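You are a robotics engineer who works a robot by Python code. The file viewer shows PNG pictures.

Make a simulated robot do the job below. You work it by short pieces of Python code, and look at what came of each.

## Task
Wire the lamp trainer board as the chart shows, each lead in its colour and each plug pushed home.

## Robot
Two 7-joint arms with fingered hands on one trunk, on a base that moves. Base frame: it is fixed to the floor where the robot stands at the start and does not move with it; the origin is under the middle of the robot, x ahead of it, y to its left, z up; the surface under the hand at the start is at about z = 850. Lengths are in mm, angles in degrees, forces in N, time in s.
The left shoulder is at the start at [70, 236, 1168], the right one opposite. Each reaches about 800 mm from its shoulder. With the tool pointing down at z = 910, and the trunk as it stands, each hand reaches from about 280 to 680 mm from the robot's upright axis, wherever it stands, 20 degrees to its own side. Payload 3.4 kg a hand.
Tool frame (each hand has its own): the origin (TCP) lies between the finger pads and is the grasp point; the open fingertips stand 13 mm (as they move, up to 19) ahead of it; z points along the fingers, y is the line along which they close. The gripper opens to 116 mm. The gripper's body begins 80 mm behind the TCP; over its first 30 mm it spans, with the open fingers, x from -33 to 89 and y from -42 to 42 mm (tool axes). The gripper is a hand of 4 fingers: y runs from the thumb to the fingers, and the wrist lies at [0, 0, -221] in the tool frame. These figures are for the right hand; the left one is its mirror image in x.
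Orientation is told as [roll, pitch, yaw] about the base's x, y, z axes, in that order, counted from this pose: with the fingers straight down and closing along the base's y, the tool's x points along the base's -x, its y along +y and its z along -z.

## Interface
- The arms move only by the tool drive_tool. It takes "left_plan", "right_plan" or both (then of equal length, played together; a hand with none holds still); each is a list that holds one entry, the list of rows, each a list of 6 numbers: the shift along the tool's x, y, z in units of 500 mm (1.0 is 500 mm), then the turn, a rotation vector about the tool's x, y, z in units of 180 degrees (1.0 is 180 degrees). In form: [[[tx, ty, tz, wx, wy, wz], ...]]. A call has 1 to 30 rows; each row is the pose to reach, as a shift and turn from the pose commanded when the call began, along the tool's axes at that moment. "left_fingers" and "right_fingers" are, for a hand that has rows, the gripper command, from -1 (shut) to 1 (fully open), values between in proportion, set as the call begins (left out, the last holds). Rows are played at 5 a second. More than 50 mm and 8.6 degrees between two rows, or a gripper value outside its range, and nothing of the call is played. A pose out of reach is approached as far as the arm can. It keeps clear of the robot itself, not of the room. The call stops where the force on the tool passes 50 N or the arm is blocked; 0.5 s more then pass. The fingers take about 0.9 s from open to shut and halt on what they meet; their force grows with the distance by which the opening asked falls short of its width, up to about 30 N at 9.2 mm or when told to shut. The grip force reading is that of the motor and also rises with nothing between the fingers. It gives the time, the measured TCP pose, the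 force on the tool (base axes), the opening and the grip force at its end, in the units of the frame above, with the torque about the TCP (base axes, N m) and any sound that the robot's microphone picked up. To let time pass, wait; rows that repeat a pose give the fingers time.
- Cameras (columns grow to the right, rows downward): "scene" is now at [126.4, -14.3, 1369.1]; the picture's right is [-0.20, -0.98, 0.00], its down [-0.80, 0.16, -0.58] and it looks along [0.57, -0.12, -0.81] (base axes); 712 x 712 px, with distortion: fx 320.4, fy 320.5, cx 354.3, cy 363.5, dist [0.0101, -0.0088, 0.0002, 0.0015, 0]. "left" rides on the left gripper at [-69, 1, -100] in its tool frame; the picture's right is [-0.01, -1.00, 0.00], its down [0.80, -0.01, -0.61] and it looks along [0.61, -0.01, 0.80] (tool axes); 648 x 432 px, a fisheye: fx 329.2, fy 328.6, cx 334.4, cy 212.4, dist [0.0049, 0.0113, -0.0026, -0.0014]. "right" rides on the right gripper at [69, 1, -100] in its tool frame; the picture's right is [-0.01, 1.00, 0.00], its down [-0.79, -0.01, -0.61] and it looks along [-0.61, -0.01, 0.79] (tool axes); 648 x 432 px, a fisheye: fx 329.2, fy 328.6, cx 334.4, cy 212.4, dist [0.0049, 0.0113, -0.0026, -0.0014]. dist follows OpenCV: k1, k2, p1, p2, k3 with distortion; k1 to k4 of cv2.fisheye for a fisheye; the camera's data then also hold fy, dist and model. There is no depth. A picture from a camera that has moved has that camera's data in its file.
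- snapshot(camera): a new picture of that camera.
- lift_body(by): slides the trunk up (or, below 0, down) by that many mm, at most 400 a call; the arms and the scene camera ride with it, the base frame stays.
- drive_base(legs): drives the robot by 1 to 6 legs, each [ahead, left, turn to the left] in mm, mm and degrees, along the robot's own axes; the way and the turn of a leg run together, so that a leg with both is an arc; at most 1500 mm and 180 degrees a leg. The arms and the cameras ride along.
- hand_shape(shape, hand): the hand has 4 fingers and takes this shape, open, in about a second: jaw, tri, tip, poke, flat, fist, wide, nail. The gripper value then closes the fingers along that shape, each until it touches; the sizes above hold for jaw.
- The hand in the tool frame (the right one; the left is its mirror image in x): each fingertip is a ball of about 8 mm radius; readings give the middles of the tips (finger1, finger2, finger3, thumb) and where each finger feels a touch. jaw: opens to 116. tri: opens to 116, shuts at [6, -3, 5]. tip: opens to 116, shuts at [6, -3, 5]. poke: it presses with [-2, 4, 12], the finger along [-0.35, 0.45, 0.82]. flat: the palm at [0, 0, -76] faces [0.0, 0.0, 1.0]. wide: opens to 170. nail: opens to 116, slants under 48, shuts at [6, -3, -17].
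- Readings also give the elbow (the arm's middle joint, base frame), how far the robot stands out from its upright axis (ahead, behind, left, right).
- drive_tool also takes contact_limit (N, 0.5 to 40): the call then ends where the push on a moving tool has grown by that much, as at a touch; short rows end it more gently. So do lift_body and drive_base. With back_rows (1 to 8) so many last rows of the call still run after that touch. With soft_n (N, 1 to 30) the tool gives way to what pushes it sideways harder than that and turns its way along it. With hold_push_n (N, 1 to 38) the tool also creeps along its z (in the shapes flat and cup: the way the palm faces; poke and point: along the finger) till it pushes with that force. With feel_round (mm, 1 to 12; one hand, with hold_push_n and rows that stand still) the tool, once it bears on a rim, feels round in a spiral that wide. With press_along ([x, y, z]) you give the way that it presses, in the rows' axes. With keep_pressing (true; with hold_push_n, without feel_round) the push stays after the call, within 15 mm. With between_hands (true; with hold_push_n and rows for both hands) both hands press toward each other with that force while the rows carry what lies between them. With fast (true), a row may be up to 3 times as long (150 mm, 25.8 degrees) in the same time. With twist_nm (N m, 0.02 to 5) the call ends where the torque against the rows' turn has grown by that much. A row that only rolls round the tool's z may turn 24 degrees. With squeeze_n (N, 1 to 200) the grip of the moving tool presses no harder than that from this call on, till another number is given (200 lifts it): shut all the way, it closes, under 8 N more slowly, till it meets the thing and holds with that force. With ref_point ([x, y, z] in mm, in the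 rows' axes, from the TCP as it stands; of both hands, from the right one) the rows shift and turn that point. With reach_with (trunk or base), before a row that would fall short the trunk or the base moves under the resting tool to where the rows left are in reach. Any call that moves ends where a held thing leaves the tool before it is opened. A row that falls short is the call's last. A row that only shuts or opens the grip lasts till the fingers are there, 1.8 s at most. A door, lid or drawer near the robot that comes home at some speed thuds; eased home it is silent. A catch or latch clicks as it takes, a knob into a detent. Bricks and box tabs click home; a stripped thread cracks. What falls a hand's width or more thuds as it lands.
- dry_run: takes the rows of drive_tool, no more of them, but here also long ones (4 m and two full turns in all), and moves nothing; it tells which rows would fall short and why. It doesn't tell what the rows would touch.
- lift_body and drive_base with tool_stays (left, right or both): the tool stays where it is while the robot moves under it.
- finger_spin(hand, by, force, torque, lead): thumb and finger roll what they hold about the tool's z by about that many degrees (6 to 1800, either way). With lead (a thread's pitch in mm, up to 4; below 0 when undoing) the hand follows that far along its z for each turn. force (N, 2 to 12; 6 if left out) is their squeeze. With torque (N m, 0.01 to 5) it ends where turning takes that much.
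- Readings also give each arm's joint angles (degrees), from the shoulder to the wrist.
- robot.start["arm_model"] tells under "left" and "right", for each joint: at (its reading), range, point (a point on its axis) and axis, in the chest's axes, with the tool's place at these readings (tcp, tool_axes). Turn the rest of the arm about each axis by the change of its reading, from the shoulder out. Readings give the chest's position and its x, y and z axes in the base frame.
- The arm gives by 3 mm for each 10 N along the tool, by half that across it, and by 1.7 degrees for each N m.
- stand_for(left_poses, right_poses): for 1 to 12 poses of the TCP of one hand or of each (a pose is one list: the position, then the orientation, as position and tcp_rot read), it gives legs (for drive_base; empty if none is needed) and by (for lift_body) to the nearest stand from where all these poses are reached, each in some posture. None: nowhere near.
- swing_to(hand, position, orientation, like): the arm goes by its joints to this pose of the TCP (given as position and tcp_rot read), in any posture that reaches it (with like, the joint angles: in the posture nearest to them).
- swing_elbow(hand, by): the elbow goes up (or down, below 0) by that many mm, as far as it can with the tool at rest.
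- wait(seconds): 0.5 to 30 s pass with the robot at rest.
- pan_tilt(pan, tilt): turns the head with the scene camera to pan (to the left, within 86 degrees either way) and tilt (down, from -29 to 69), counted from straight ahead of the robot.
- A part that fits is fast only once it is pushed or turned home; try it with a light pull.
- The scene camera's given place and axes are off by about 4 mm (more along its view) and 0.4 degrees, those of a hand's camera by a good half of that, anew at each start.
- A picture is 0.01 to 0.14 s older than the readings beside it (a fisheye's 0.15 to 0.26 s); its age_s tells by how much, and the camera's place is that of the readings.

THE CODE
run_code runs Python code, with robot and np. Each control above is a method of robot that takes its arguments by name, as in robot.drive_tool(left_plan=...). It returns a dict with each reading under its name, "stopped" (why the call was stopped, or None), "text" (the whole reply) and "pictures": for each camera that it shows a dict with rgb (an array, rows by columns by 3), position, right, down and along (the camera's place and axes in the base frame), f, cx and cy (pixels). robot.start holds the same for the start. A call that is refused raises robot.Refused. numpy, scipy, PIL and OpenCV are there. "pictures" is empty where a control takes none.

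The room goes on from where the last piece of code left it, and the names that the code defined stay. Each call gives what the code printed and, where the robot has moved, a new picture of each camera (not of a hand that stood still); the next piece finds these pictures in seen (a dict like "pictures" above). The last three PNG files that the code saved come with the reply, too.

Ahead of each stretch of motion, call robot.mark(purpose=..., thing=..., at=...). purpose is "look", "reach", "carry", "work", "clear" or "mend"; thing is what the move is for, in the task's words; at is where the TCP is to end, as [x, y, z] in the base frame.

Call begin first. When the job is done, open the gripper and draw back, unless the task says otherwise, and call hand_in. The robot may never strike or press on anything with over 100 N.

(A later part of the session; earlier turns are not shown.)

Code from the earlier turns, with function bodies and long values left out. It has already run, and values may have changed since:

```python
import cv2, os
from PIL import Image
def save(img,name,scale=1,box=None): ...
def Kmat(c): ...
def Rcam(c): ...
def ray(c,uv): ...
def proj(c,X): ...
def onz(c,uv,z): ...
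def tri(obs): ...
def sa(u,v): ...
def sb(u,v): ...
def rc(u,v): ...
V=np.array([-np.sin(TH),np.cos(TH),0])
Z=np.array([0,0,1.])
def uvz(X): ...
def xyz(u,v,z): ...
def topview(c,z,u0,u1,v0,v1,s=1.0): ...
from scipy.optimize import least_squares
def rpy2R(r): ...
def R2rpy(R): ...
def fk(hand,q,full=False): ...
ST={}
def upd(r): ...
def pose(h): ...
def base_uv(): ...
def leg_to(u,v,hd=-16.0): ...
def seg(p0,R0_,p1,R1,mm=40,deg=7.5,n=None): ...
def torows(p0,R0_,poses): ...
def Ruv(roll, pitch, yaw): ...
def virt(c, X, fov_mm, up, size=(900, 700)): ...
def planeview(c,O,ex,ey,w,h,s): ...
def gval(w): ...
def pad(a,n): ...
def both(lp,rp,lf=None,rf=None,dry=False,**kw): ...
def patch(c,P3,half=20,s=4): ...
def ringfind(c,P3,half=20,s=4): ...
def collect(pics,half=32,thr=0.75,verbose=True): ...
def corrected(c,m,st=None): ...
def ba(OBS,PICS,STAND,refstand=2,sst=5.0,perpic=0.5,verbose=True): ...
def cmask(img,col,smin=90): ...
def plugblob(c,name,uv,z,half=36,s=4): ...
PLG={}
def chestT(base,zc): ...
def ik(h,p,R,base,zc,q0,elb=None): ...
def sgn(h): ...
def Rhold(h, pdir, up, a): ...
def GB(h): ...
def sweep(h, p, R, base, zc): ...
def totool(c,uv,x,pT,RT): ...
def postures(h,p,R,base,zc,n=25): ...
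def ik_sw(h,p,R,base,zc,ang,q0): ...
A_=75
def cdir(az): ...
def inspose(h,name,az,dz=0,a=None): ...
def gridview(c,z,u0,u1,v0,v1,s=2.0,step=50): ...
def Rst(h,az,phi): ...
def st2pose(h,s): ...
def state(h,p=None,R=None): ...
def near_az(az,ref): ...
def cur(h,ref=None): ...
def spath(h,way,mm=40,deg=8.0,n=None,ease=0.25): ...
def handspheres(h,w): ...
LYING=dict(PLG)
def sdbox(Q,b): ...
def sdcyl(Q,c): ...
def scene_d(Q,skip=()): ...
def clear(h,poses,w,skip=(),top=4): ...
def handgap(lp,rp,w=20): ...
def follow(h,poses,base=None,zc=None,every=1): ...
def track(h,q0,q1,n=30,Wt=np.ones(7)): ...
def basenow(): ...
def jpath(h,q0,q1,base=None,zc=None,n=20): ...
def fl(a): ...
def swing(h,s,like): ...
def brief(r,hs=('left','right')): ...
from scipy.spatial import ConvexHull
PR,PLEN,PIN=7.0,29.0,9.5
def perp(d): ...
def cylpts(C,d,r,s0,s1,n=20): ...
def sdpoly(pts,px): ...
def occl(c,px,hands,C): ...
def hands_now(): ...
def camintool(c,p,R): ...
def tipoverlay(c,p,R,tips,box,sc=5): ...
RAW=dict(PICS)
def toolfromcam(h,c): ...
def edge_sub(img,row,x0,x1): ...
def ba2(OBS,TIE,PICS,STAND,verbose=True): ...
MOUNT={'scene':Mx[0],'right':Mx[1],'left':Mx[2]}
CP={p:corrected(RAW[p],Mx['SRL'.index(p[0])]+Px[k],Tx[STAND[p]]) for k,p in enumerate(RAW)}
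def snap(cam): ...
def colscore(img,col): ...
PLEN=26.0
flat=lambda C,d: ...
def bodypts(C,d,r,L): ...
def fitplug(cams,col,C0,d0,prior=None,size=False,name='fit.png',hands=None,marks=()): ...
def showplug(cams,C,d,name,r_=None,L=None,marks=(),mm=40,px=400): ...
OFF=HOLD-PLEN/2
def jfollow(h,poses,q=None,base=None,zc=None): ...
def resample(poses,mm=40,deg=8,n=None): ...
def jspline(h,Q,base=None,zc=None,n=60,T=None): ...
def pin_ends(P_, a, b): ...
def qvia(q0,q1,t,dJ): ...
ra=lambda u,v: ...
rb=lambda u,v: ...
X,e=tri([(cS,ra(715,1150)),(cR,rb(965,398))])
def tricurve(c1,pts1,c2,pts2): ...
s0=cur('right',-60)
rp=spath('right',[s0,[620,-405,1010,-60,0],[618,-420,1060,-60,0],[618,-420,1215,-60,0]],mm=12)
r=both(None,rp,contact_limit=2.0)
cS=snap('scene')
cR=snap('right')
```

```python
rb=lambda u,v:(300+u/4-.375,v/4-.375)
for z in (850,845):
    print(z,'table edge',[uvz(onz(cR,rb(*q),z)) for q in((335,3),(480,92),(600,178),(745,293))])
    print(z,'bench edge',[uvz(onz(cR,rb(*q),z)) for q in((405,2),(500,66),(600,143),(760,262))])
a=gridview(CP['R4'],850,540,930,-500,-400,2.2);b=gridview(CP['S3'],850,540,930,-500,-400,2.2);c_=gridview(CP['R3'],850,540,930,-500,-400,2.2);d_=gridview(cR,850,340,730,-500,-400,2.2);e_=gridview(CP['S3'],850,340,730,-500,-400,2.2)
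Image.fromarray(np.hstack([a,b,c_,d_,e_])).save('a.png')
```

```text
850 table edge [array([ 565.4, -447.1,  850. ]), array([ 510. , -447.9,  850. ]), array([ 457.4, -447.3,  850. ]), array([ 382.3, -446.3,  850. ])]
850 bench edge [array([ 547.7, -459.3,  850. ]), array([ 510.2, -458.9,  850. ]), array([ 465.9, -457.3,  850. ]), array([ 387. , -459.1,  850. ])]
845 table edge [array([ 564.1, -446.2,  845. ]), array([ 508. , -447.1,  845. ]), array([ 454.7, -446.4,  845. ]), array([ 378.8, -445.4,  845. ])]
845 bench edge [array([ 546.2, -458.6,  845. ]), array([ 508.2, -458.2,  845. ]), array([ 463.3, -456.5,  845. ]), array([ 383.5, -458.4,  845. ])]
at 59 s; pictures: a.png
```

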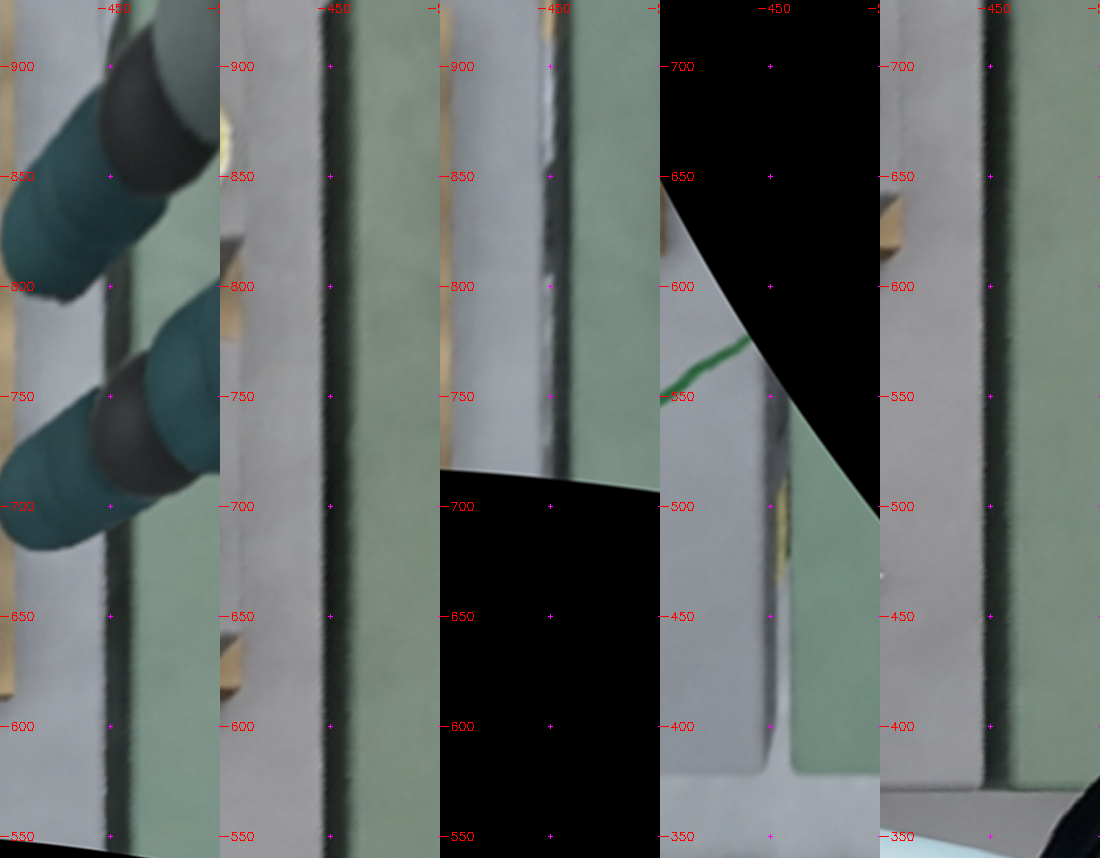

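```python
s0=cur('right',-60)
rp=spath('right',[s0,[600,-434,1160,-60,0],[520,-438,1152,-60,0]],mm=20)
print(len(rp),both(None,rp,dry=True).split('\n')[0])
robot.mark(purpose='mend',thing='green lead',at=fl(st2pose('right',[350,-438,1152,-60,0])[0]))
r=both(None,rp,rf=-1,squeeze_n=22);brief(r,['right'])
r=upd(robot.drive_base(legs=[[-175,0,0]],contact_limit=3));brief(r,['right'])
```

```text
7 every row is in reach
stopped None clock 64.7 base [ 253.1 -136.4  -15.7] chest z 1287.2
right [ 520.6 -440.  1151.3  -60.2    0.2] F [ 0.6 -0.7 -0.8] w 0.0 g 22.1 q [56.3, 107.3, -42.7, 134.5, -58.2, 92.7, 2.8] el [ 282. -640. 1338.] tips [[18.9, 5.5, 5.1], [-19.5, 12.2, 4.5], [-19.1, -10.5, 5.9], [19.5, -3.6, 3.8]]
  > right_touch: [-, [-19.1, 7.1, 5.4], [-18.7, -6.9, 5.5], -]
stopped None clock 68.6 base [  78.6 -139.4  -15.5] chest z 1286.2
right [ 347.9 -440.3 1152.4  -60.     0.1] F [-1.2 -0.  -0.1] w 0.0 g 21.7 q [56.3, 107.2, -42.7, 134.4, -58.1, 92.9, 2.9] el [ 115. -642. 1340.] tips [[18.9, 5.5, 5.1], [-19.5, 12.2, 4.5], [-19.1, -10.5, 5.9], [19.5, -3.6, 3.8]]
  > right_touch: [-, [-19.2, 6.4, 5.4], [-18.9, -7.5, 5.0], -]
at 69 s; pictures: scene, right, left
```

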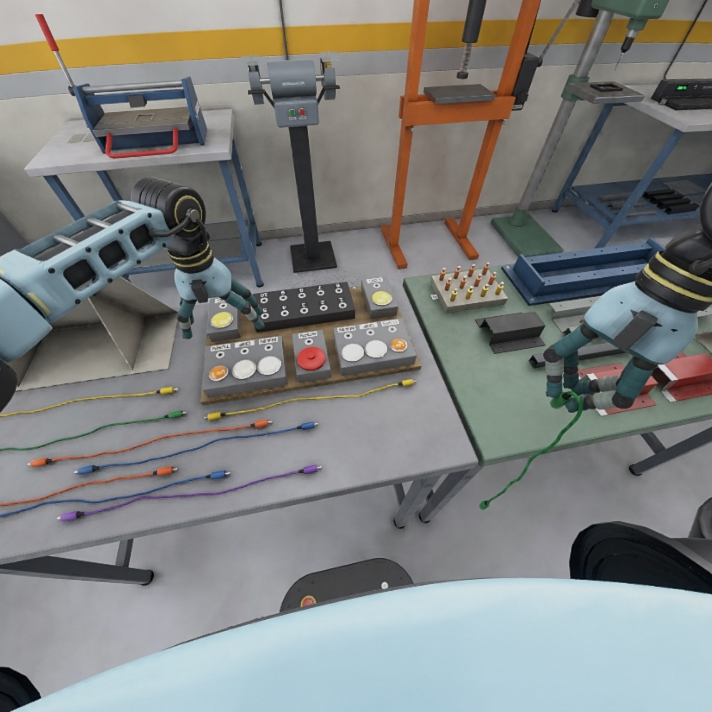

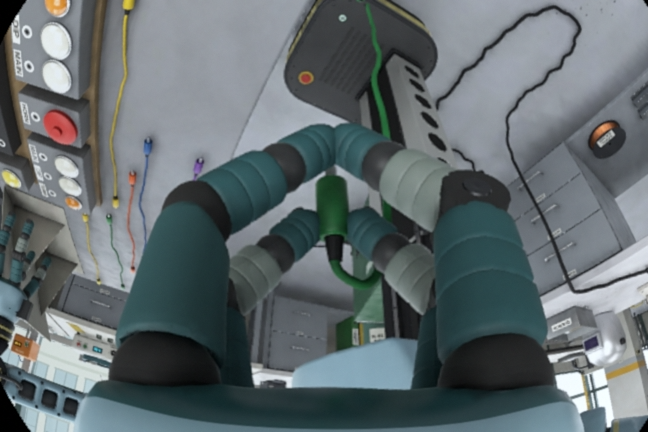

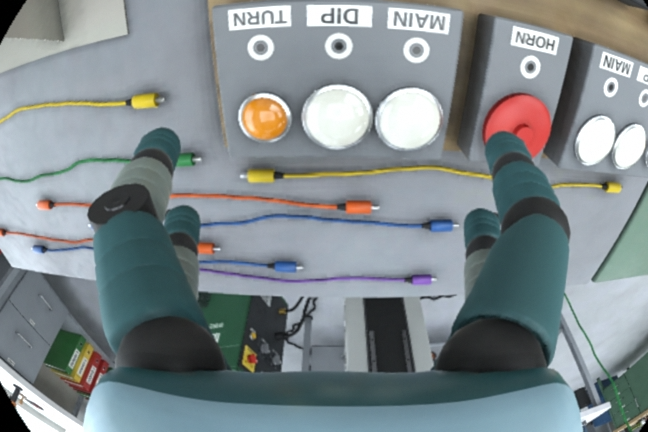

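```python
sr=cur('right',-60);sl=cur('left',0);b0=base_uv();du=270-b0[0]
g1=[575-du,-235,1258,-60,0];g2=[545-du,-130,945,105,0]
wr=[sr,[345,-425,1215,-60,0],[360,-330,1256,-60,0],g1]
wl=[sl,[520,-40,1000,50,8],g2]
lp=spath('left',wl,mm=30,deg=7);rp=spath('right',wr,n=len(lp));print(len(lp),clear('left',lp,60),handgap(lp,rp))
t=both(lp,rp,dry=True);print(t)
if t.startswith('every row'):
    robot.mark(purpose='carry',thing='green lead',at=fl(st2pose('right',[575,-235,1258,-60,0])[0]))
    r=both(lp,rp,lf=gval(26));brief(r)
```

```text
16 [(72.8, 'p_R', 'Atip', 15), (77.7, 'table', 'Atip', 15), (90.3, 'lamp-52', 'Atip', 5), (93.1, 'lamp3', 'Atip', 5)] (138, 'wrist', 'Btip', 15)
every row is in reach
left fingertips at the last pose, as now bent (base frame): [[240.0, -185.0, 934.0], [240.0, -222.0, 944.0], [372.0, -224.0, 944.0], [372.0, -187.0, 934.0]]
right fingertips at the last pose, as now bent (base frame): [[308.0, -368.0, 1247.0], [293.0, -334.0, 1257.0], [315.0, -328.0, 1257.0], [318.0, -366.0, 1248.0]]
stopped None clock 73.7 base [  78.9 -139.4  -15.5] chest z 1287.8
left [ 354.9 -129.3  943.4  104.9    0.1] F [-0.1 -0.  -0.3] w 27.0 g 0.1 q [62.0, 39.1, -96.4, 135.8, -128.4, 75.5, 113.7] el [ 350.  247. 1176.] tips [[-19.2, 20.5, 5.6], [19.4, 21.7, 5.2], [18.9, -20.8, 5.2], [-19.4, -20.6, 4.9]]
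right [ 385.  -231.5 1257.3  -59.9    0.2] F [ 0.   0.  -0.2] w 0.0 g 22.0 q [97.2, 47.3, -60.4, 121.3, -56.4, 104.4, 54.6] el [ 352. -558. 1328.] tips [[18.9, 5.5, 5.1], [-19.5, 12.2, 4.5], [-19.1, -10.5, 5.9], [19.5, -3.6, 3.8]]
  > right_touch: [-, [-19.4, 6.9, 5.0], [-18.9, -7.3, 5.1], -]
at 74 s; pictures: scene, right, left
```

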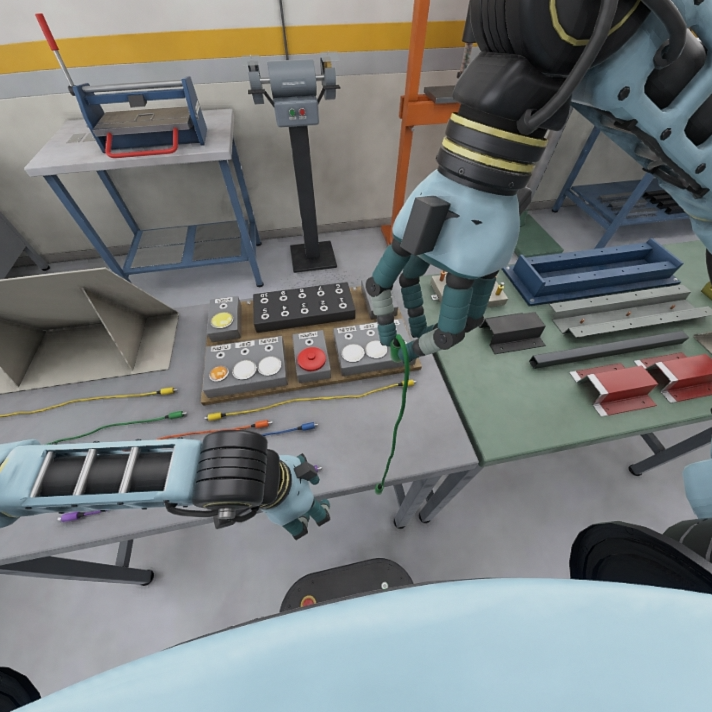

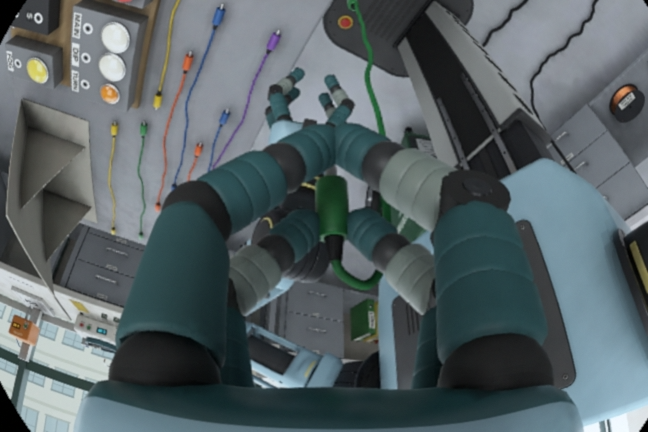

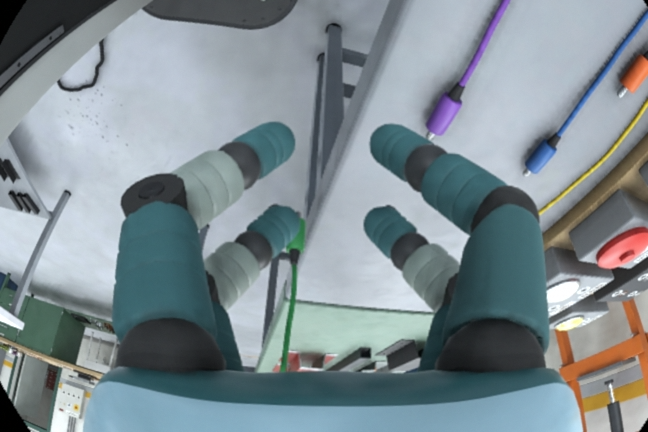

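```python
def findblob(c,col,near=None,rad=60,kmm=9,D=300):
    m=cmask(c['rgb'],col,70);k=max(3,int(kmm*c['f']/D)|1)
    m=cv2.morphologyEx(m,cv2.MORPH_OPEN,cv2.getStructuringElement(cv2.MORPH_ELLIPSE,(k,k)));n,lab,st,ce=cv2.connectedComponentsWithStats(m)
    if n<2: return None
    dd=np.linalg.norm(ce[1:]-near,axis=1);i=int(np.argmin(dd));return ce[1+i] if dd[i]<rad else None
for k in range(4):
    cS=snap('scene');cL=snap('left')
    a=findblob(cS,'g',(379,488),30,D=600);b=findblob(cL,'g',(298,235),60,D=260);print(a,b)
    if a is not None and b is not None: X,e=tri([(cS,a),(cL,b)]);print(uvz(X),e)
save(cS['rgb'],'a.png',6,(330,430,430,530));save(cL['rgb'],'b.png',4,(240,170,400,330))
```

```text
[383.4 488.7] [296.1 246.1]
[ 353.3 -240.9  887.8] [1.896864598176931, 4.043747798318905]
[383.4 488.7] [296.1 246.1]
[ 353.3 -240.9  887.8] [1.896864598176931, 4.043747798318905]
[383.  488.5] [296.  246.3]
[ 353.3 -240.2  888.4] [1.768361454703174, 3.780791759641271]
[383.4 488.7] [296.  246.3]
[ 353.2 -240.9  888. ] [1.8839144548630922, 4.016936923418362]
at 75 s; pictures: a.png, b.png
```

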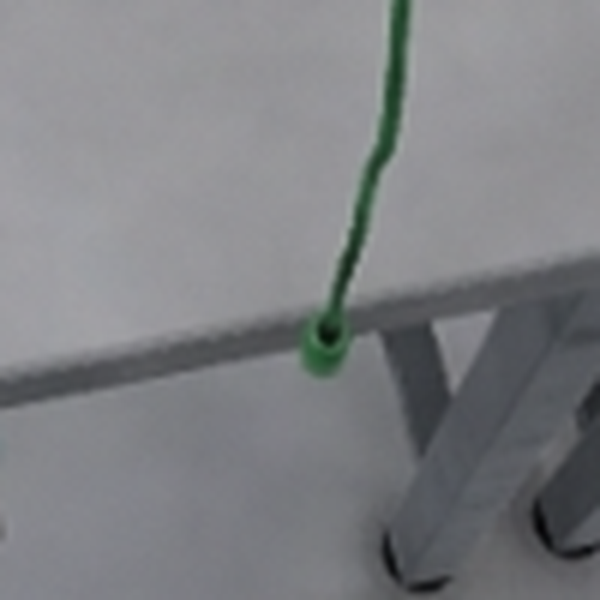

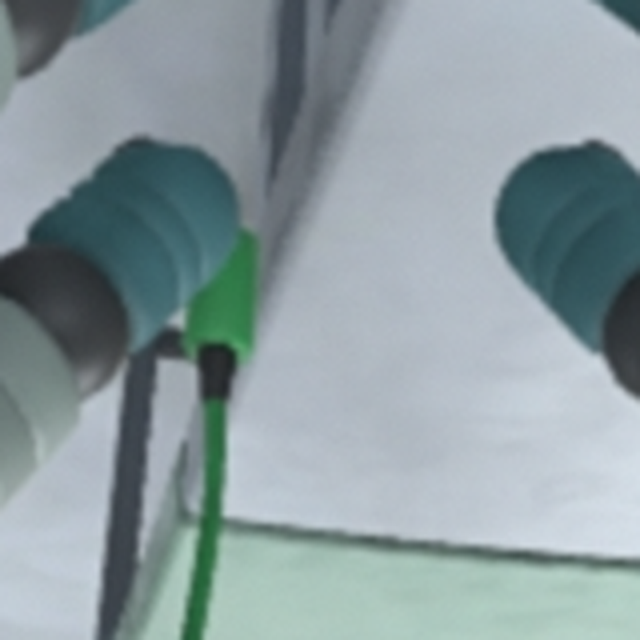

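```python
C,d=fitplug([cL,cS],'g',xyz(353,-243,890),-Z,prior=lambda C,d:d[:2]*10);print(uvz(C),uvz(d)*100)
```

```text
[ 355.2 -242.9  884.2] [  -2.6    1.3 -100. ]
at 75 s; pictures: fit.png
```

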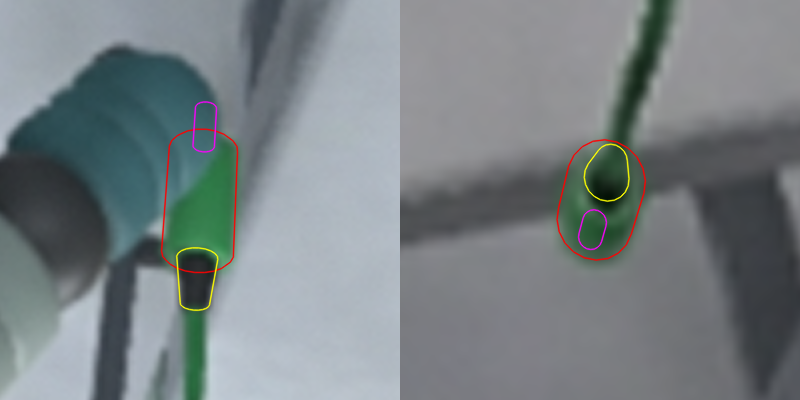

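```python
sl=cur('left',105);G=uvz(C-d*OFF);az=105
back=uvz(cdir(az))
lp=spath('left',[sl,np.r_[G+back*45+[0,0,6],az,0],np.r_[G+back*15,az,0],np.r_[G,az,0]],mm=22);print(len(lp),clear('left',lp,26))
t=both(lp,None,dry=True);print(t.split('\n')[0])
robot.mark(purpose='reach',thing='green lead, second plug',at=fl(lp[-1][0]))
r=both(lp,None);brief(r,['left'])
def intool(h,C,d):
    # plug hold point and axis relative to the lower finger pair, in (toward camera side, across, along pin) axes
    p,R=pose(h);G=p+R@GB(h);a=np.radians(A_);pd=R@np.array([np.cos(a)*sgn(h),0,np.sin(a)]);up=R@np.array([np.sin(a)*sgn(h),0,-np.cos(a)]);y=R[:,1]
    B=np.stack([up,y,pd],1);e=(C-d*OFF-G)@B;dd=d@B
    return e,np.degrees(np.arctan2(dd[:2],dd[2]))
cL=snap('left');cS=snap('scene');C,d=fitplug([cL,cS],'g',C,d,prior=lambda C,d:d[:2]*10);print(uvz(C),uvz(d)*100,intool('left',C,d))
```

```text
7 [(23.9, 'table', 'Atip', 6), (60.9, 'p_R', 'Atip', 2), (132.7, 'bA_R', 'Afin', 5), (167.2, 'bB_R', 'Afin', 0)]
every row is in reach
stopped None clock 77.3 base [  78.9 -139.4  -15.5] chest z 1285.9
left [ 353.5 -243.   891.3  104.9   -0. ] F [ 0.2 -0.7 -0.9] w 27.0 g 0.1 q [55.8, 13.1, -98.6, 112.4, -134.1, 75.6, 118.0] el [ 368.  135. 1129.] tips [[-19.2, 20.5, 5.6], [19.4, 21.7, 5.2], [18.9, -20.8, 5.2], [-19.4, -20.6, 4.9]]
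  > right_touch: [-, [-19.2, 7.3, 4.9], [-19.2, -7.6, 4.6], -]
[ 356.6 -248.4  880.2] [ -4.5  17.8 -98.3] (array([-7.7, -2. ,  4.5]), array([10.5, -0. ]))
at 77 s; pictures: scene, left, fit.png
```

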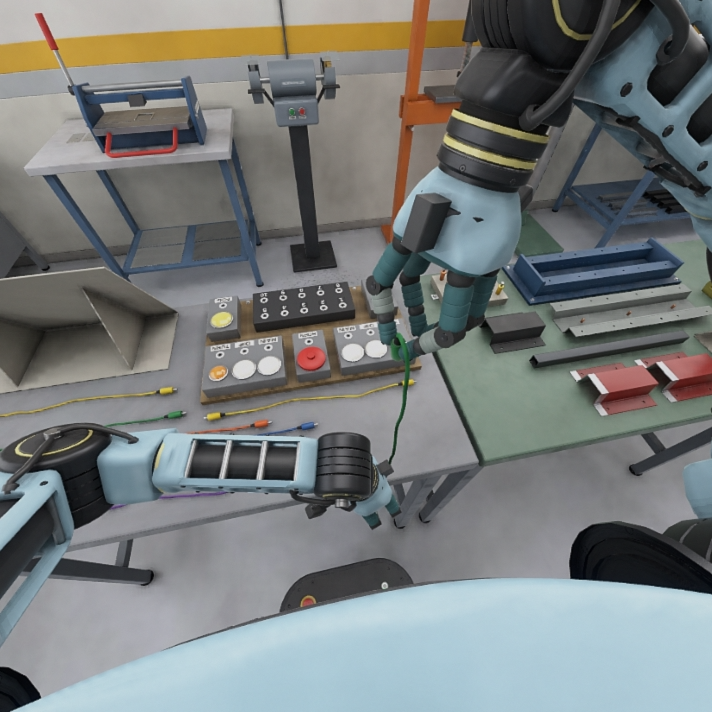

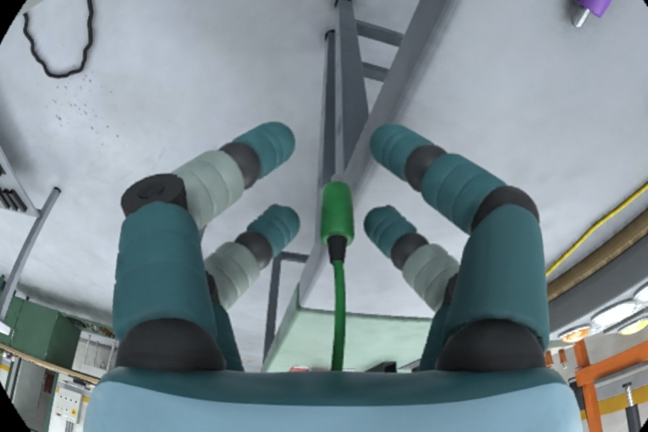

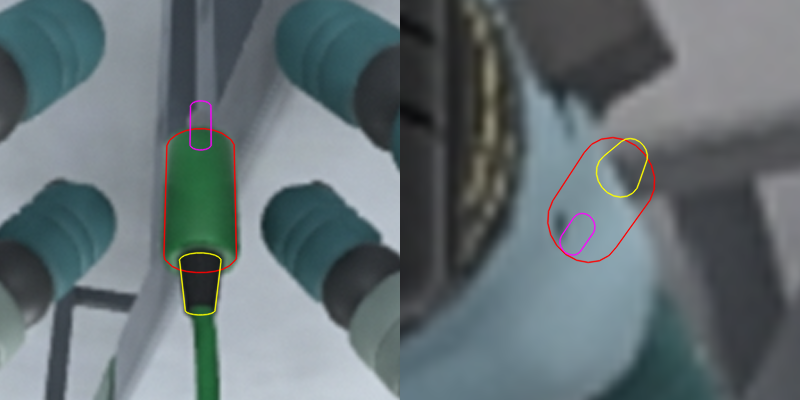

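```python
cR=snap('right');cL=snap('left');print(cur('right',-60),cur('left',105))
C,d=fitplug([cL],'g',xyz(355.2,-242.9,884.2),-Z,prior=lambda C,d:np.r_[d[:2]*30,(C[2]-884.2)*1.0]);print(uvz(C),uvz(d)*100,intool('left',C,d))
showplug([cL,cR],C,d,'fit.png',marks=[xyz(*cur('left')[:3])])
```

```text
[ 384.6 -233.2 1257.6  -60.     0.1] [ 353.  -242.6  891.6  105.     0.1]
[ 355.6 -245.   882.6] [  -0.1    1.4 -100. ] (array([-3.1, -1.9,  2. ]), array([0.6, 0. ]))
at 77 s; pictures: fit.png
```

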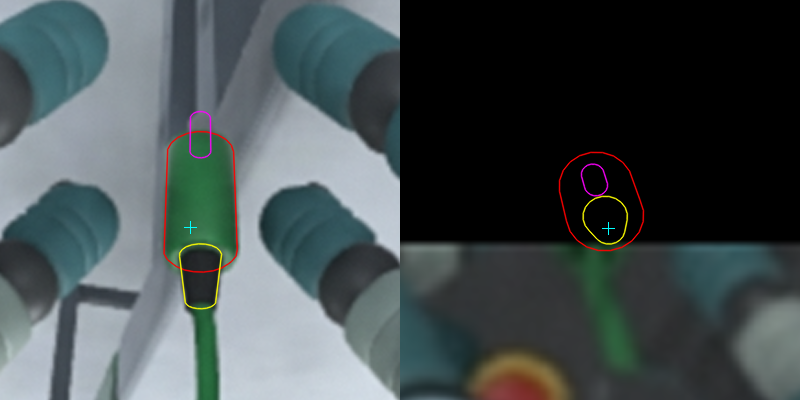

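```python
sl=cur('left',105);G=uvz((C+xyz(355.2,-242.9,884.2)*0.5)/1.5-d*OFF)
r=both([st2pose('left',np.r_[G,sl[3:]])],None)
cL=snap('left');C,d=fitplug([cL],'g',C,-Z,prior=lambda C,d:np.r_[d[:2]*30,(C[2]-883.5)*1.0],name='a.png');print(uvz(C),intool('left',C,d))
r=both([pose('left')]*2,None,lf=-1,squeeze_n=22);brief(r,['left'])
```

```text
[ 356.3 -245.   882.3] (array([-1. , -0. ,  1.8]), array([0.1, 0. ]))
stopped None clock 79.6 base [  78.9 -139.4  -15.5] chest z 1285.9
left [ 357.4 -245.6  890.7  105.    -0.1] F [-0.5  0.7  0.3] w 0.3 g 22.0 q [55.9, 12.8, -98.4, 111.7, -133.9, 75.3, 117.5] el [ 372.  134. 1130.] tips [[-19.1, 5.3, 4.4], [19.1, 4.9, 1.8], [19.2, -5.4, 2.5], [-18.4, -4.5, 3.1]]
  > left_mean force: [0.04, -0.25, -0.07]
  > right_mean force: [0.01, 0.04, -0.11]
  > right_touch: [-, [-19.0, 7.8, 5.4], [-19.0, -7.0, 5.1], -]
at 80 s; pictures: scene, left, a.png
```

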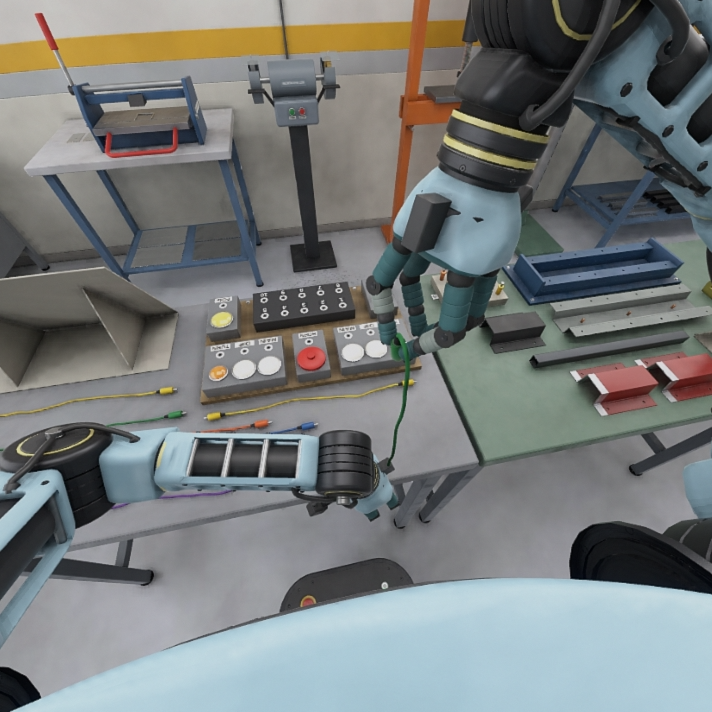

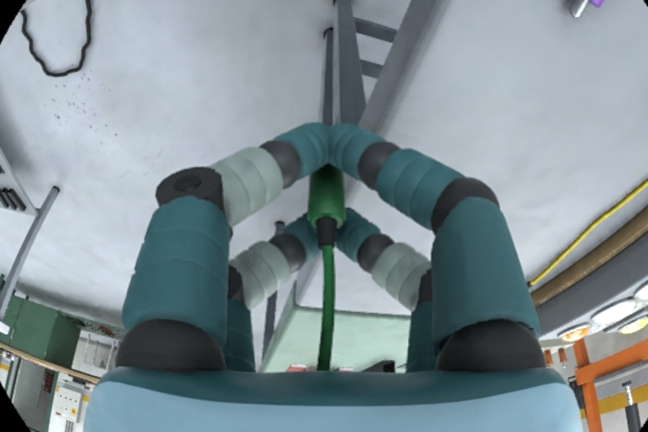

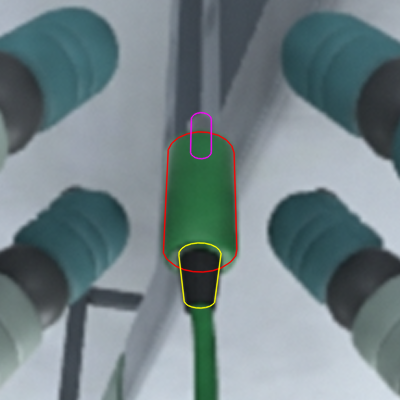

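```python
from scipy.ndimage import map_coordinates,gaussian_filter1d
def silh(c,C,d,r_,L):
    # points on the plug's outline: (3D point, 3D outward direction, weight)
    v=c['position']-C;v=v-d*(v@d);Dv=np.linalg.norm(v);v/=Dv;w=np.cross(d,v);out=[]
    def side(s,r):
        k=r/Dv
        for sg in(1,-1):
            n=v*k+sg*w*np.sqrt(1-k*k);out.append((C+d*s+n*r,n,1.0))
    for s in np.linspace(-L/2+2,L/2-2,12): side(s,r_)
    fr=(c['position']-C)@d
    for end in(1,-1):
        facing=end*fr>L/2
        for t in np.linspace(-60,60,9):
            if facing and abs(t)<40: continue
            n=(-v if facing else v)*np.cos(np.radians(t))+w*np.sin(np.radians(t));out.append((C+d*end*(L/2-0.25)+n*(r_-0.25),n*0.7+d*end*0.7,1.0))
    if fr<-L/2:
        for t in(-25,0,25):
            n=v*np.cos(np.radians(t))+w*np.sin(np.radians(t));out.append((C-d*L/2+n*RB,n,0.8))
    return out
RB=4.0
def edgefit(cams,C0,d0,prior=None,size=False,hands=None,name='fit.png',marks=(),rng_=(2.5,1.5,1.2),occ=None):
    hands=hands_now() if hands is None else hands;C0=np.array(C0,float);d0=np.array(d0,float);d0/=np.linalg.norm(d0);a,b=perp(d0)
    def un(x):
        d=d0+a*x[3]/30+b*x[4]/30;return C0+x[:3],d/np.linalg.norm(d),(PR+x[5] if size else PR),(PLEN+x[6] if size else PLEN)
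    x=np.zeros(7);ts=np.arange(-5,5.01,0.1)
    for rg in rng_:
        C,d,r_,L=un(x);data=[]
        for ci,c in enumerate(cams):
            S=silh(c,C,d,r_,L);X=np.array([s[0] for s in S]);q=proj(c,X);ns=len(S)
            hull=proj(c,bodypts(C,d,r_,L));E=ConvexHull(hull).equations;nn=E[np.argmax(q@E[:,:2].T+E[:,2],1),:2]
            for i,s in enumerate(S):
                if s[2]==0.8: t=proj(c,s[0]+s[1])[0]-q[i];nn[i]=t/np.linalg.norm(t)
            H,W=c['rgb'].shape[:2];hh=hands[ci] if isinstance(hands,list) else hands
            ok=~occl(c,q,hh,C)&(q[:,0]>3)&(q[:,0]<W-3)&(q[:,1]>3)&(q[:,1]<H-3);img=c['rgb'].astype(np.float32)
            pts=q[:,None]+nn[:,None]*ts[None,:,None]
            pr=np.stack([map_coordinates(img[...,k],[pts[...,1],pts[...,0]],order=1,mode='nearest') for k in range(3)],-1)
            gr=gaussian_filter1d(pr,5,axis=1,order=1)*10;lum=gr.mean(2,keepdims=True);gm=np.sqrt((0.5*lum[...,0])**2+((gr-lum)**2).sum(2))
            gm=np.where(np.abs(ts)<=rg,gm,0);j=gm.argmax(1);pk=gm.max(1);ok&=(np.abs(ts[j])<rg-0.05)&(pk>2.5)
            wgt=np.array([s[2] for s in S])*np.minimum(pk/10,1)*ok/0.3
            data.append((c,q+nn*ts[j][:,None],nn,wgt,ns))
        def res(x):
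            C,d,r_,L=un(x);out=[]
            for c,tq,nn,wgt,ns in data:
                S=silh(c,C,d,r_,L)
                if len(S)!=ns: out.append(np.zeros(ns));continue
                out.append(((proj(c,np.array([s[0] for s in S]))-tq)*nn).sum(1)*wgt)
            out.append(0.03*x)
            if prior: out.append(prior(C,d))
            return np.concatenate(out)
        f=least_squares(res,x,loss='soft_l1',f_scale=1.0,max_nfev=30);x=f.x
    C,d,r_,L=un(x);edgefit.n=[int((w[3]>0).sum()) for w in data];edgefit.cost=round(float(f.cost),1)
    if name: showplug(cams,C,d,name,r_,L,marks)
    return (C,d,r_,L) if size else (C,d)
c5=corrected(RAW['R5'],MOUNT['right'])
for n,dd,cams in (('oB_R',-V,[c5]),('yB_R',-V,[CP['R4']]),('gB_L',V,[c5])):
    C_,d_=fitplug(cams,n[0],xyz(*PLG[n]),dd,prior=flat,name=None,hands={})
    C_,d_,r_,L=edgefit(cams,C_,d_,size=True,prior=flat,hands={},name=n[0]+'.png');print(n,uvz(C_),uvz(d_)*100,round(r_,2),round(L,2),edgefit.n,edgefit.cost)
hl={'left':(*pose('left'),[[-19.2,20.5,5.6],[19.4,21.7,5.2],[18.9,-20.8,5.2],[-19.4,-20.6,4.9]])}
C_,d_=edgefit([cL],C,d,prior=lambda C,d:d[:2]*20,hands=hl,name='y.png');print(uvz(C_),uvz(d_)*100,intool('left',C_,d_),edgefit.n,edgefit.cost)
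```

```text
oB_R [471.9 164.1 857. ] [  -1. -100.    0.] 6.77 25.94 [37] 5.3
yB_R [ 576.6 -358.3  857. ] [   0.6 -100.    -0. ] 6.57 26.41 [38] 2.9
gB_L [479.9  59.5 857. ] [  2.1 100.   -0.1] 6.68 25.89 [40] 12.2
[ 355.5 -242.3  885.3] [   0.5    1.  -100. ] (array([ 3.7,  1. , -1.6]), array([ 0.6, -0.2])) [38] 35.1
at 80 s; pictures: o.png, g.png, y.png
```

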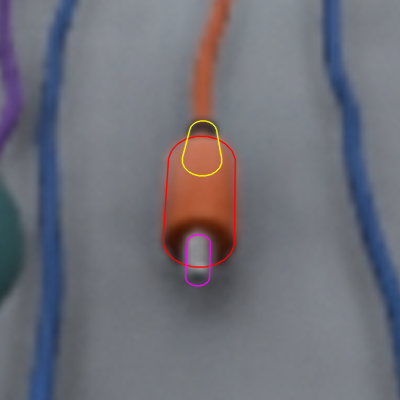

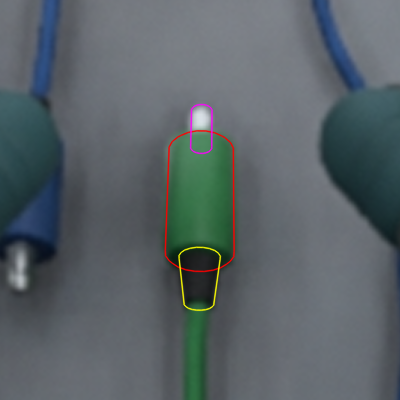

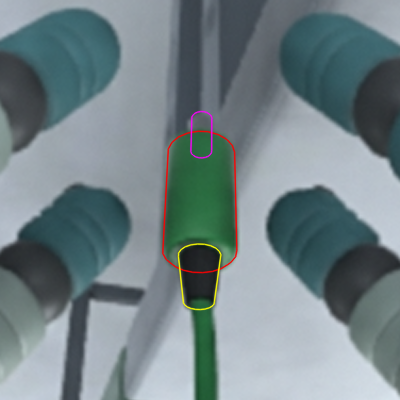

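```python
def touches(h):
    import re
    for l in ST['text'].split('\n'):
        if l.startswith(h+'_touch'):
            return [None if m=='-' else np.array(eval(m)) for m in re.findall(r'\[[^\[\]]*\]|(?<=[\[ ])-(?=[,\]])',l.split(':')[1].strip())]
    return None
def heldprior(h,sig=0.4,Gt=None):
    p,R=pose(h);Gt=np.array([-19.*sgn(h),0,5.0]) if Gt is None else Gt;G=p+R@Gt
    def pr(C,d):
        e=G-C;e=e-d*(e@d);e=R.T@e;return np.r_[e[0]/sig,e[2]/sig,e[1]/2]
    return pr
def nominal(h):
    p,R=pose(h);a=np.radians(A_);d=R@np.array([np.cos(a)*sgn(h),0,np.sin(a)]);return p+R@GB(h)+d*OFF,d
cR=snap('right');print(touches('right'))
C_,d_=fitplug([cR],'g',*nominal('right'),prior=heldprior('right'),name=None)
C_,d_,r_,L=edgefit([cR],C_,d_,prior=lambda C,d:np.r_[heldprior('right')(C,d)],size=True,name='a.png');print(intool('right',C_,d_),r_,L,edgefit.n,edgefit.cost)
cL2=snap('left');C_,d_=fitplug([cL2],'g',C+cdir(105)*11,-Z,prior=lambda C,d:d[:2]*20,name=None);C_,d_=edgefit([cL2],C_,d_,prior=lambda C,d:d[:2]*20,name='b.png');print(uvz(C_),intool('left',C_,d_),edgefit.n,edgefit.cost)
save(cL['rgb'],'c.png',10,(300,165,380,275))
```

```text
[None, array([-19. ,   7.8,   5.4]), array([-19. ,  -7. ,   5.1]), None]
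(array([ 1.1, -0.2,  7. ]), array([10.5, -2.6])) 6.748632199355694 17.227494194543162 [31] 9.1
[ 350.2 -232.8  871.5] (array([12.5,  2.7, 12.7]), array([-0.4,  1.3])) [13] 0.9
at 80 s; pictures: a.png, b.png, c.png
```

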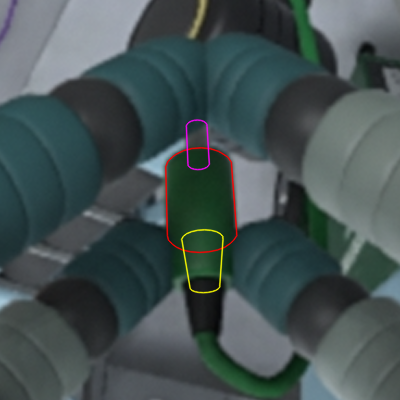

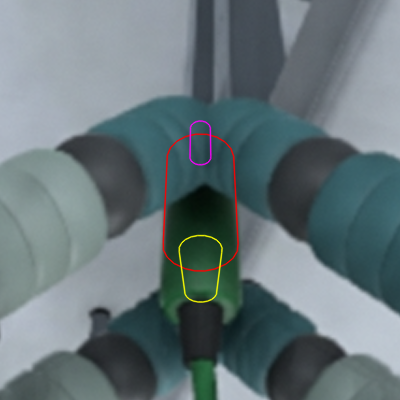

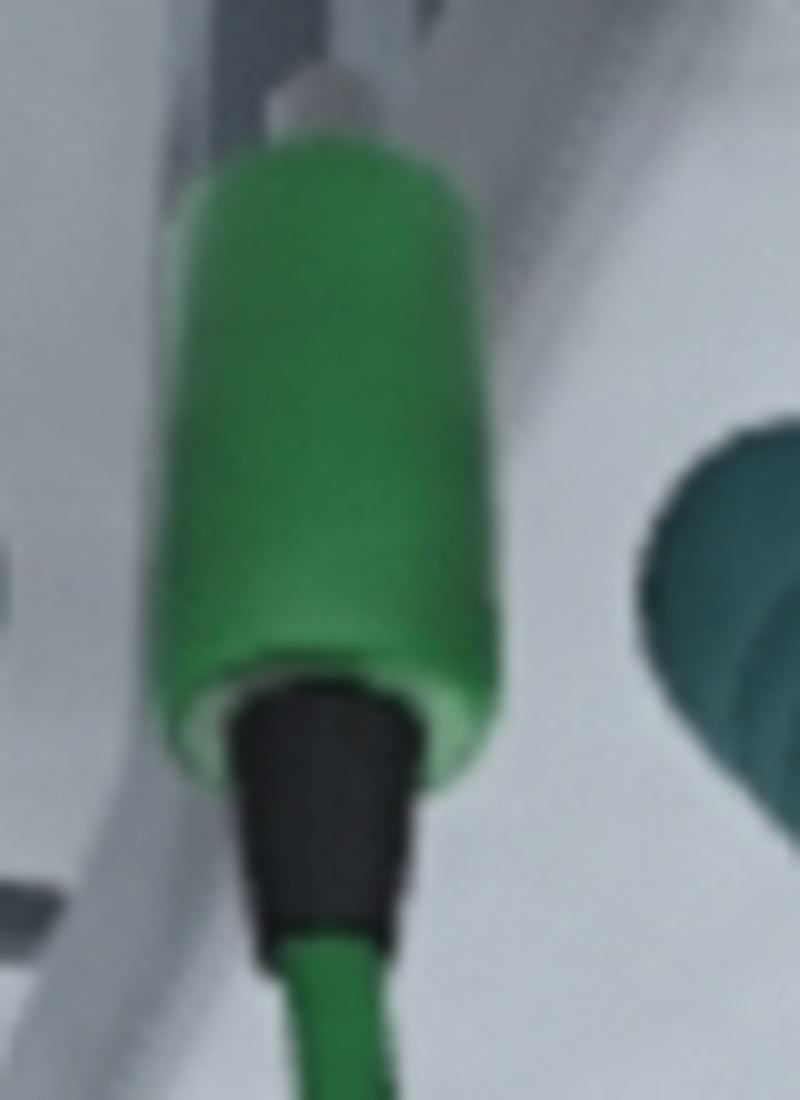

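```python
def sleeve(c,near,rad=26,thr=None):
    # dark sleeve: centroid, axis ends and area in the picture
    x0,y0=int(near[0]),int(near[1]);H,W=c['rgb'].shape[:2];xa,ya=max(x0-rad,0),max(y0-rad,0)
    sub=c['rgb'][ya:y0+rad,xa:x0+rad];s=6;sub=cv2.resize(sub,None,fx=s,fy=s,interpolation=cv2.INTER_CUBIC).astype(np.float32)
    ch=sub.max(2)-sub.min(2);mx=sub.max(2)
    m=((mx<(thr or 75))&(ch<18)).astype(np.uint8);m=cv2.morphologyEx(m,cv2.MORPH_OPEN,np.ones((7,7),np.uint8))
    n,lab,st,ce=cv2.connectedComponentsWithStats(m);tgt=(np.array(near)-[xa,ya]+.5)*s
    i=1+int(np.argmin(np.linalg.norm(ce[1:]-tgt,axis=1)+1e3*(st[1:,4]<200)))
    col=int(round(ce[i,0]));rows=np.where(lab[:,col]==i)[0]
    return (ce[i]+.5)/s-.5+[xa,ya],(rows.min())/s-.5+ya,(rows.max()+1)/s-.5+ya,st[i,4]/s/s
for nm,c,q in(('before',cL,(332,246)),('after',cL2,(327,231)),('right held',cR,(334,248)),('lying',c5,(337,271))):
    print(nm,sleeve(c,q))
save(cL2['rgb'],'a.png',10,(290,155,370,265));save(cR['rgb'],'b.png',10,(295,165,375,275))
p,R=pose('left');G=p+R@GB('left');up=cdir(105)
for nm,c,q in(('before',cL,(332,246)),('after',cL2,(327,231))):
    ce=sleeve(c,q)[0];dr=ray(c,ce)
    for o in (0,3,6,9,11.3,14):
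        t=(o-(c['position']-G)@up)/(dr@up);print(nm,o,uvz(c['position']+t*dr))
```

```text
before (array([331.6, 245. ]), np.float64(232.33333333333334), np.float64(257.0), np.float64(426.9166666666667))
after (array([326. , 230.7]), np.float64(216.5), np.float64(243.66666666666666), np.float64(545.3333333333334))
right held (array([334.1, 247. ]), np.float64(234.5), np.float64(259.5), np.float64(435.3055555555556))
lying (array([334.8, 271. ]), np.float64(262.1666666666667), np.float64(278.3333333333333), np.float64(300.52777777777777))
before 0 [ 355.9 -244.2  900.6]
before 3 [ 355.1 -241.3  902.5]
before 6 [ 354.3 -238.4  904.3]
before 9 [ 353.5 -235.5  906.2]
before 11.3 [ 352.9 -233.3  907.6]
before 14 [ 352.2 -230.7  909.3]
after 0 [ 353.7 -244.7  893.9]
after 3 [ 353.  -241.8  896. ]
after 6 [ 352.3 -238.9  898. ]
after 9 [ 351.6 -236.   900. ]
after 11.3 [ 351.  -233.8  901.6]
after 14 [ 350.4 -231.2  903.4]
at 80 s; pictures: a.png, b.png
```

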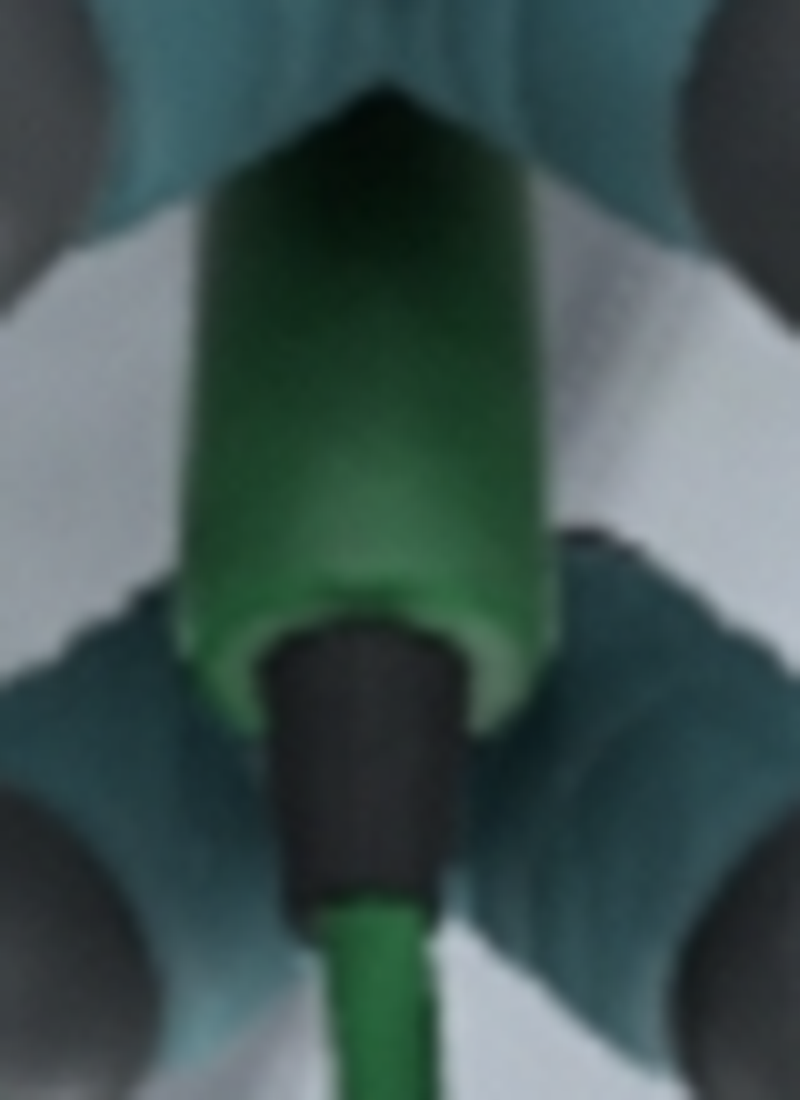

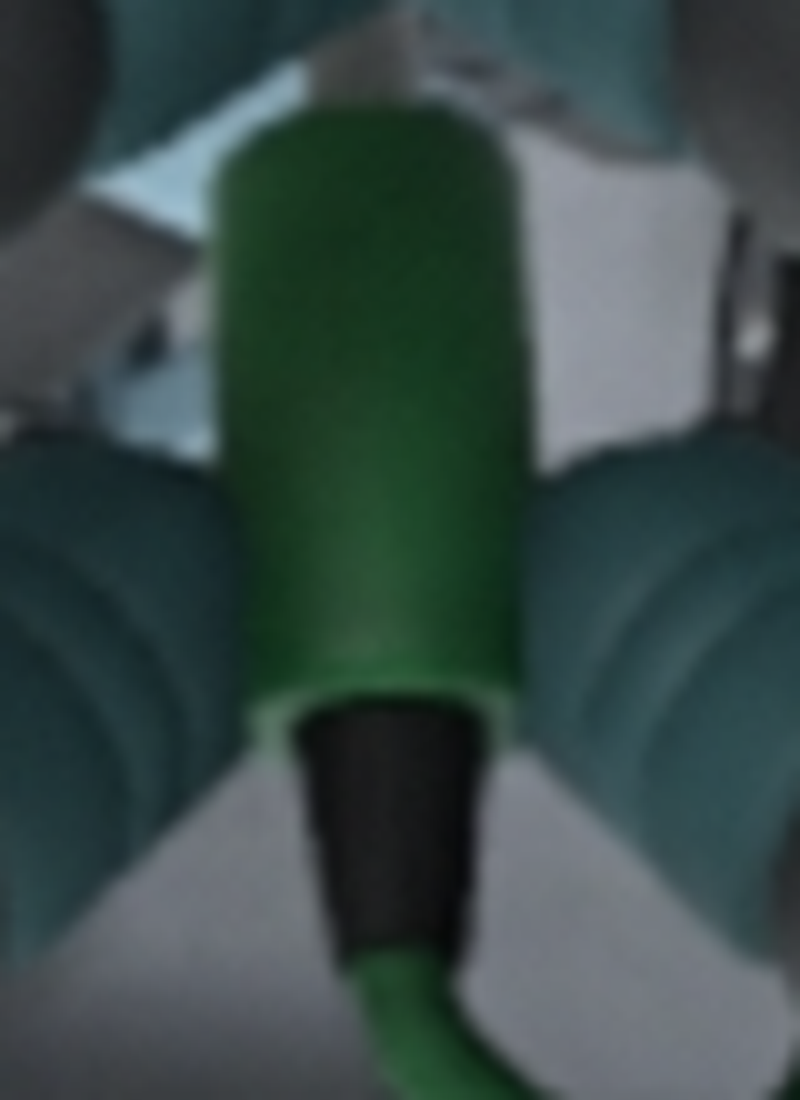

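```python
robot.mark(purpose='mend',thing='green lead, second plug',at=fl(pose('left')[0]))
cL=snap('left');sl=cur('left',105)
tg=st2pose('left',sl+np.r_[uvz(cdir(105))*2.8+[0,0,0.3],0,0])
r=both([tg]*4,None,lf=gval(21));brief(r,['left'])
def sleeve_on_z(h,c,near,z):
    ce=sleeve(c,near)[0];X=onz(c,ce,z);return X
cL=snap('left');X=sleeve_on_z('left',cL,(332,248),902.5);print(uvz(X),intool('left',X-Z*18,-Z),sleeve(cL,(332,248)))
showplug([cL],X-Z*18,-Z,'fit.png',marks=[xyz(*cur('left')[:3])])
```

```text
stopped None clock 80.6 base [  78.9 -139.4  -15.5] chest z 1285.9
left [ 357.  -243.1  890.1  104.8    0.4] F [-0.3  0.3 -0.7] w 19.9 g 0.1 q [55.8, 13.3, -98.3, 111.9, -133.5, 75.2, 117.2] el [ 371.  138. 1128.] tips [[-18.9, 18.3, 4.3], [18.6, 17.9, 4.6], [19.4, -18.1, 3.9], [-19.8, -18.3, 5.2]]
  > left_mean force: [-0.06, 0.02, -0.02]
  > right_mean force: [-0.25, -0.25, -0.42]
  > right_touch: [-, [-19.0, 7.1, 4.4], [-18.2, -7.8, 5.5], -]
[ 349.5 -239.3  902.5] (array([ 4. ,  5.2, -0.5]), array([-0.4, -0.3])) (array([318.2, 243.6]), np.float64(229.0), np.float64(260.0), np.float64(505.8611111111111))
at 81 s; pictures: scene, left, fit.png
```

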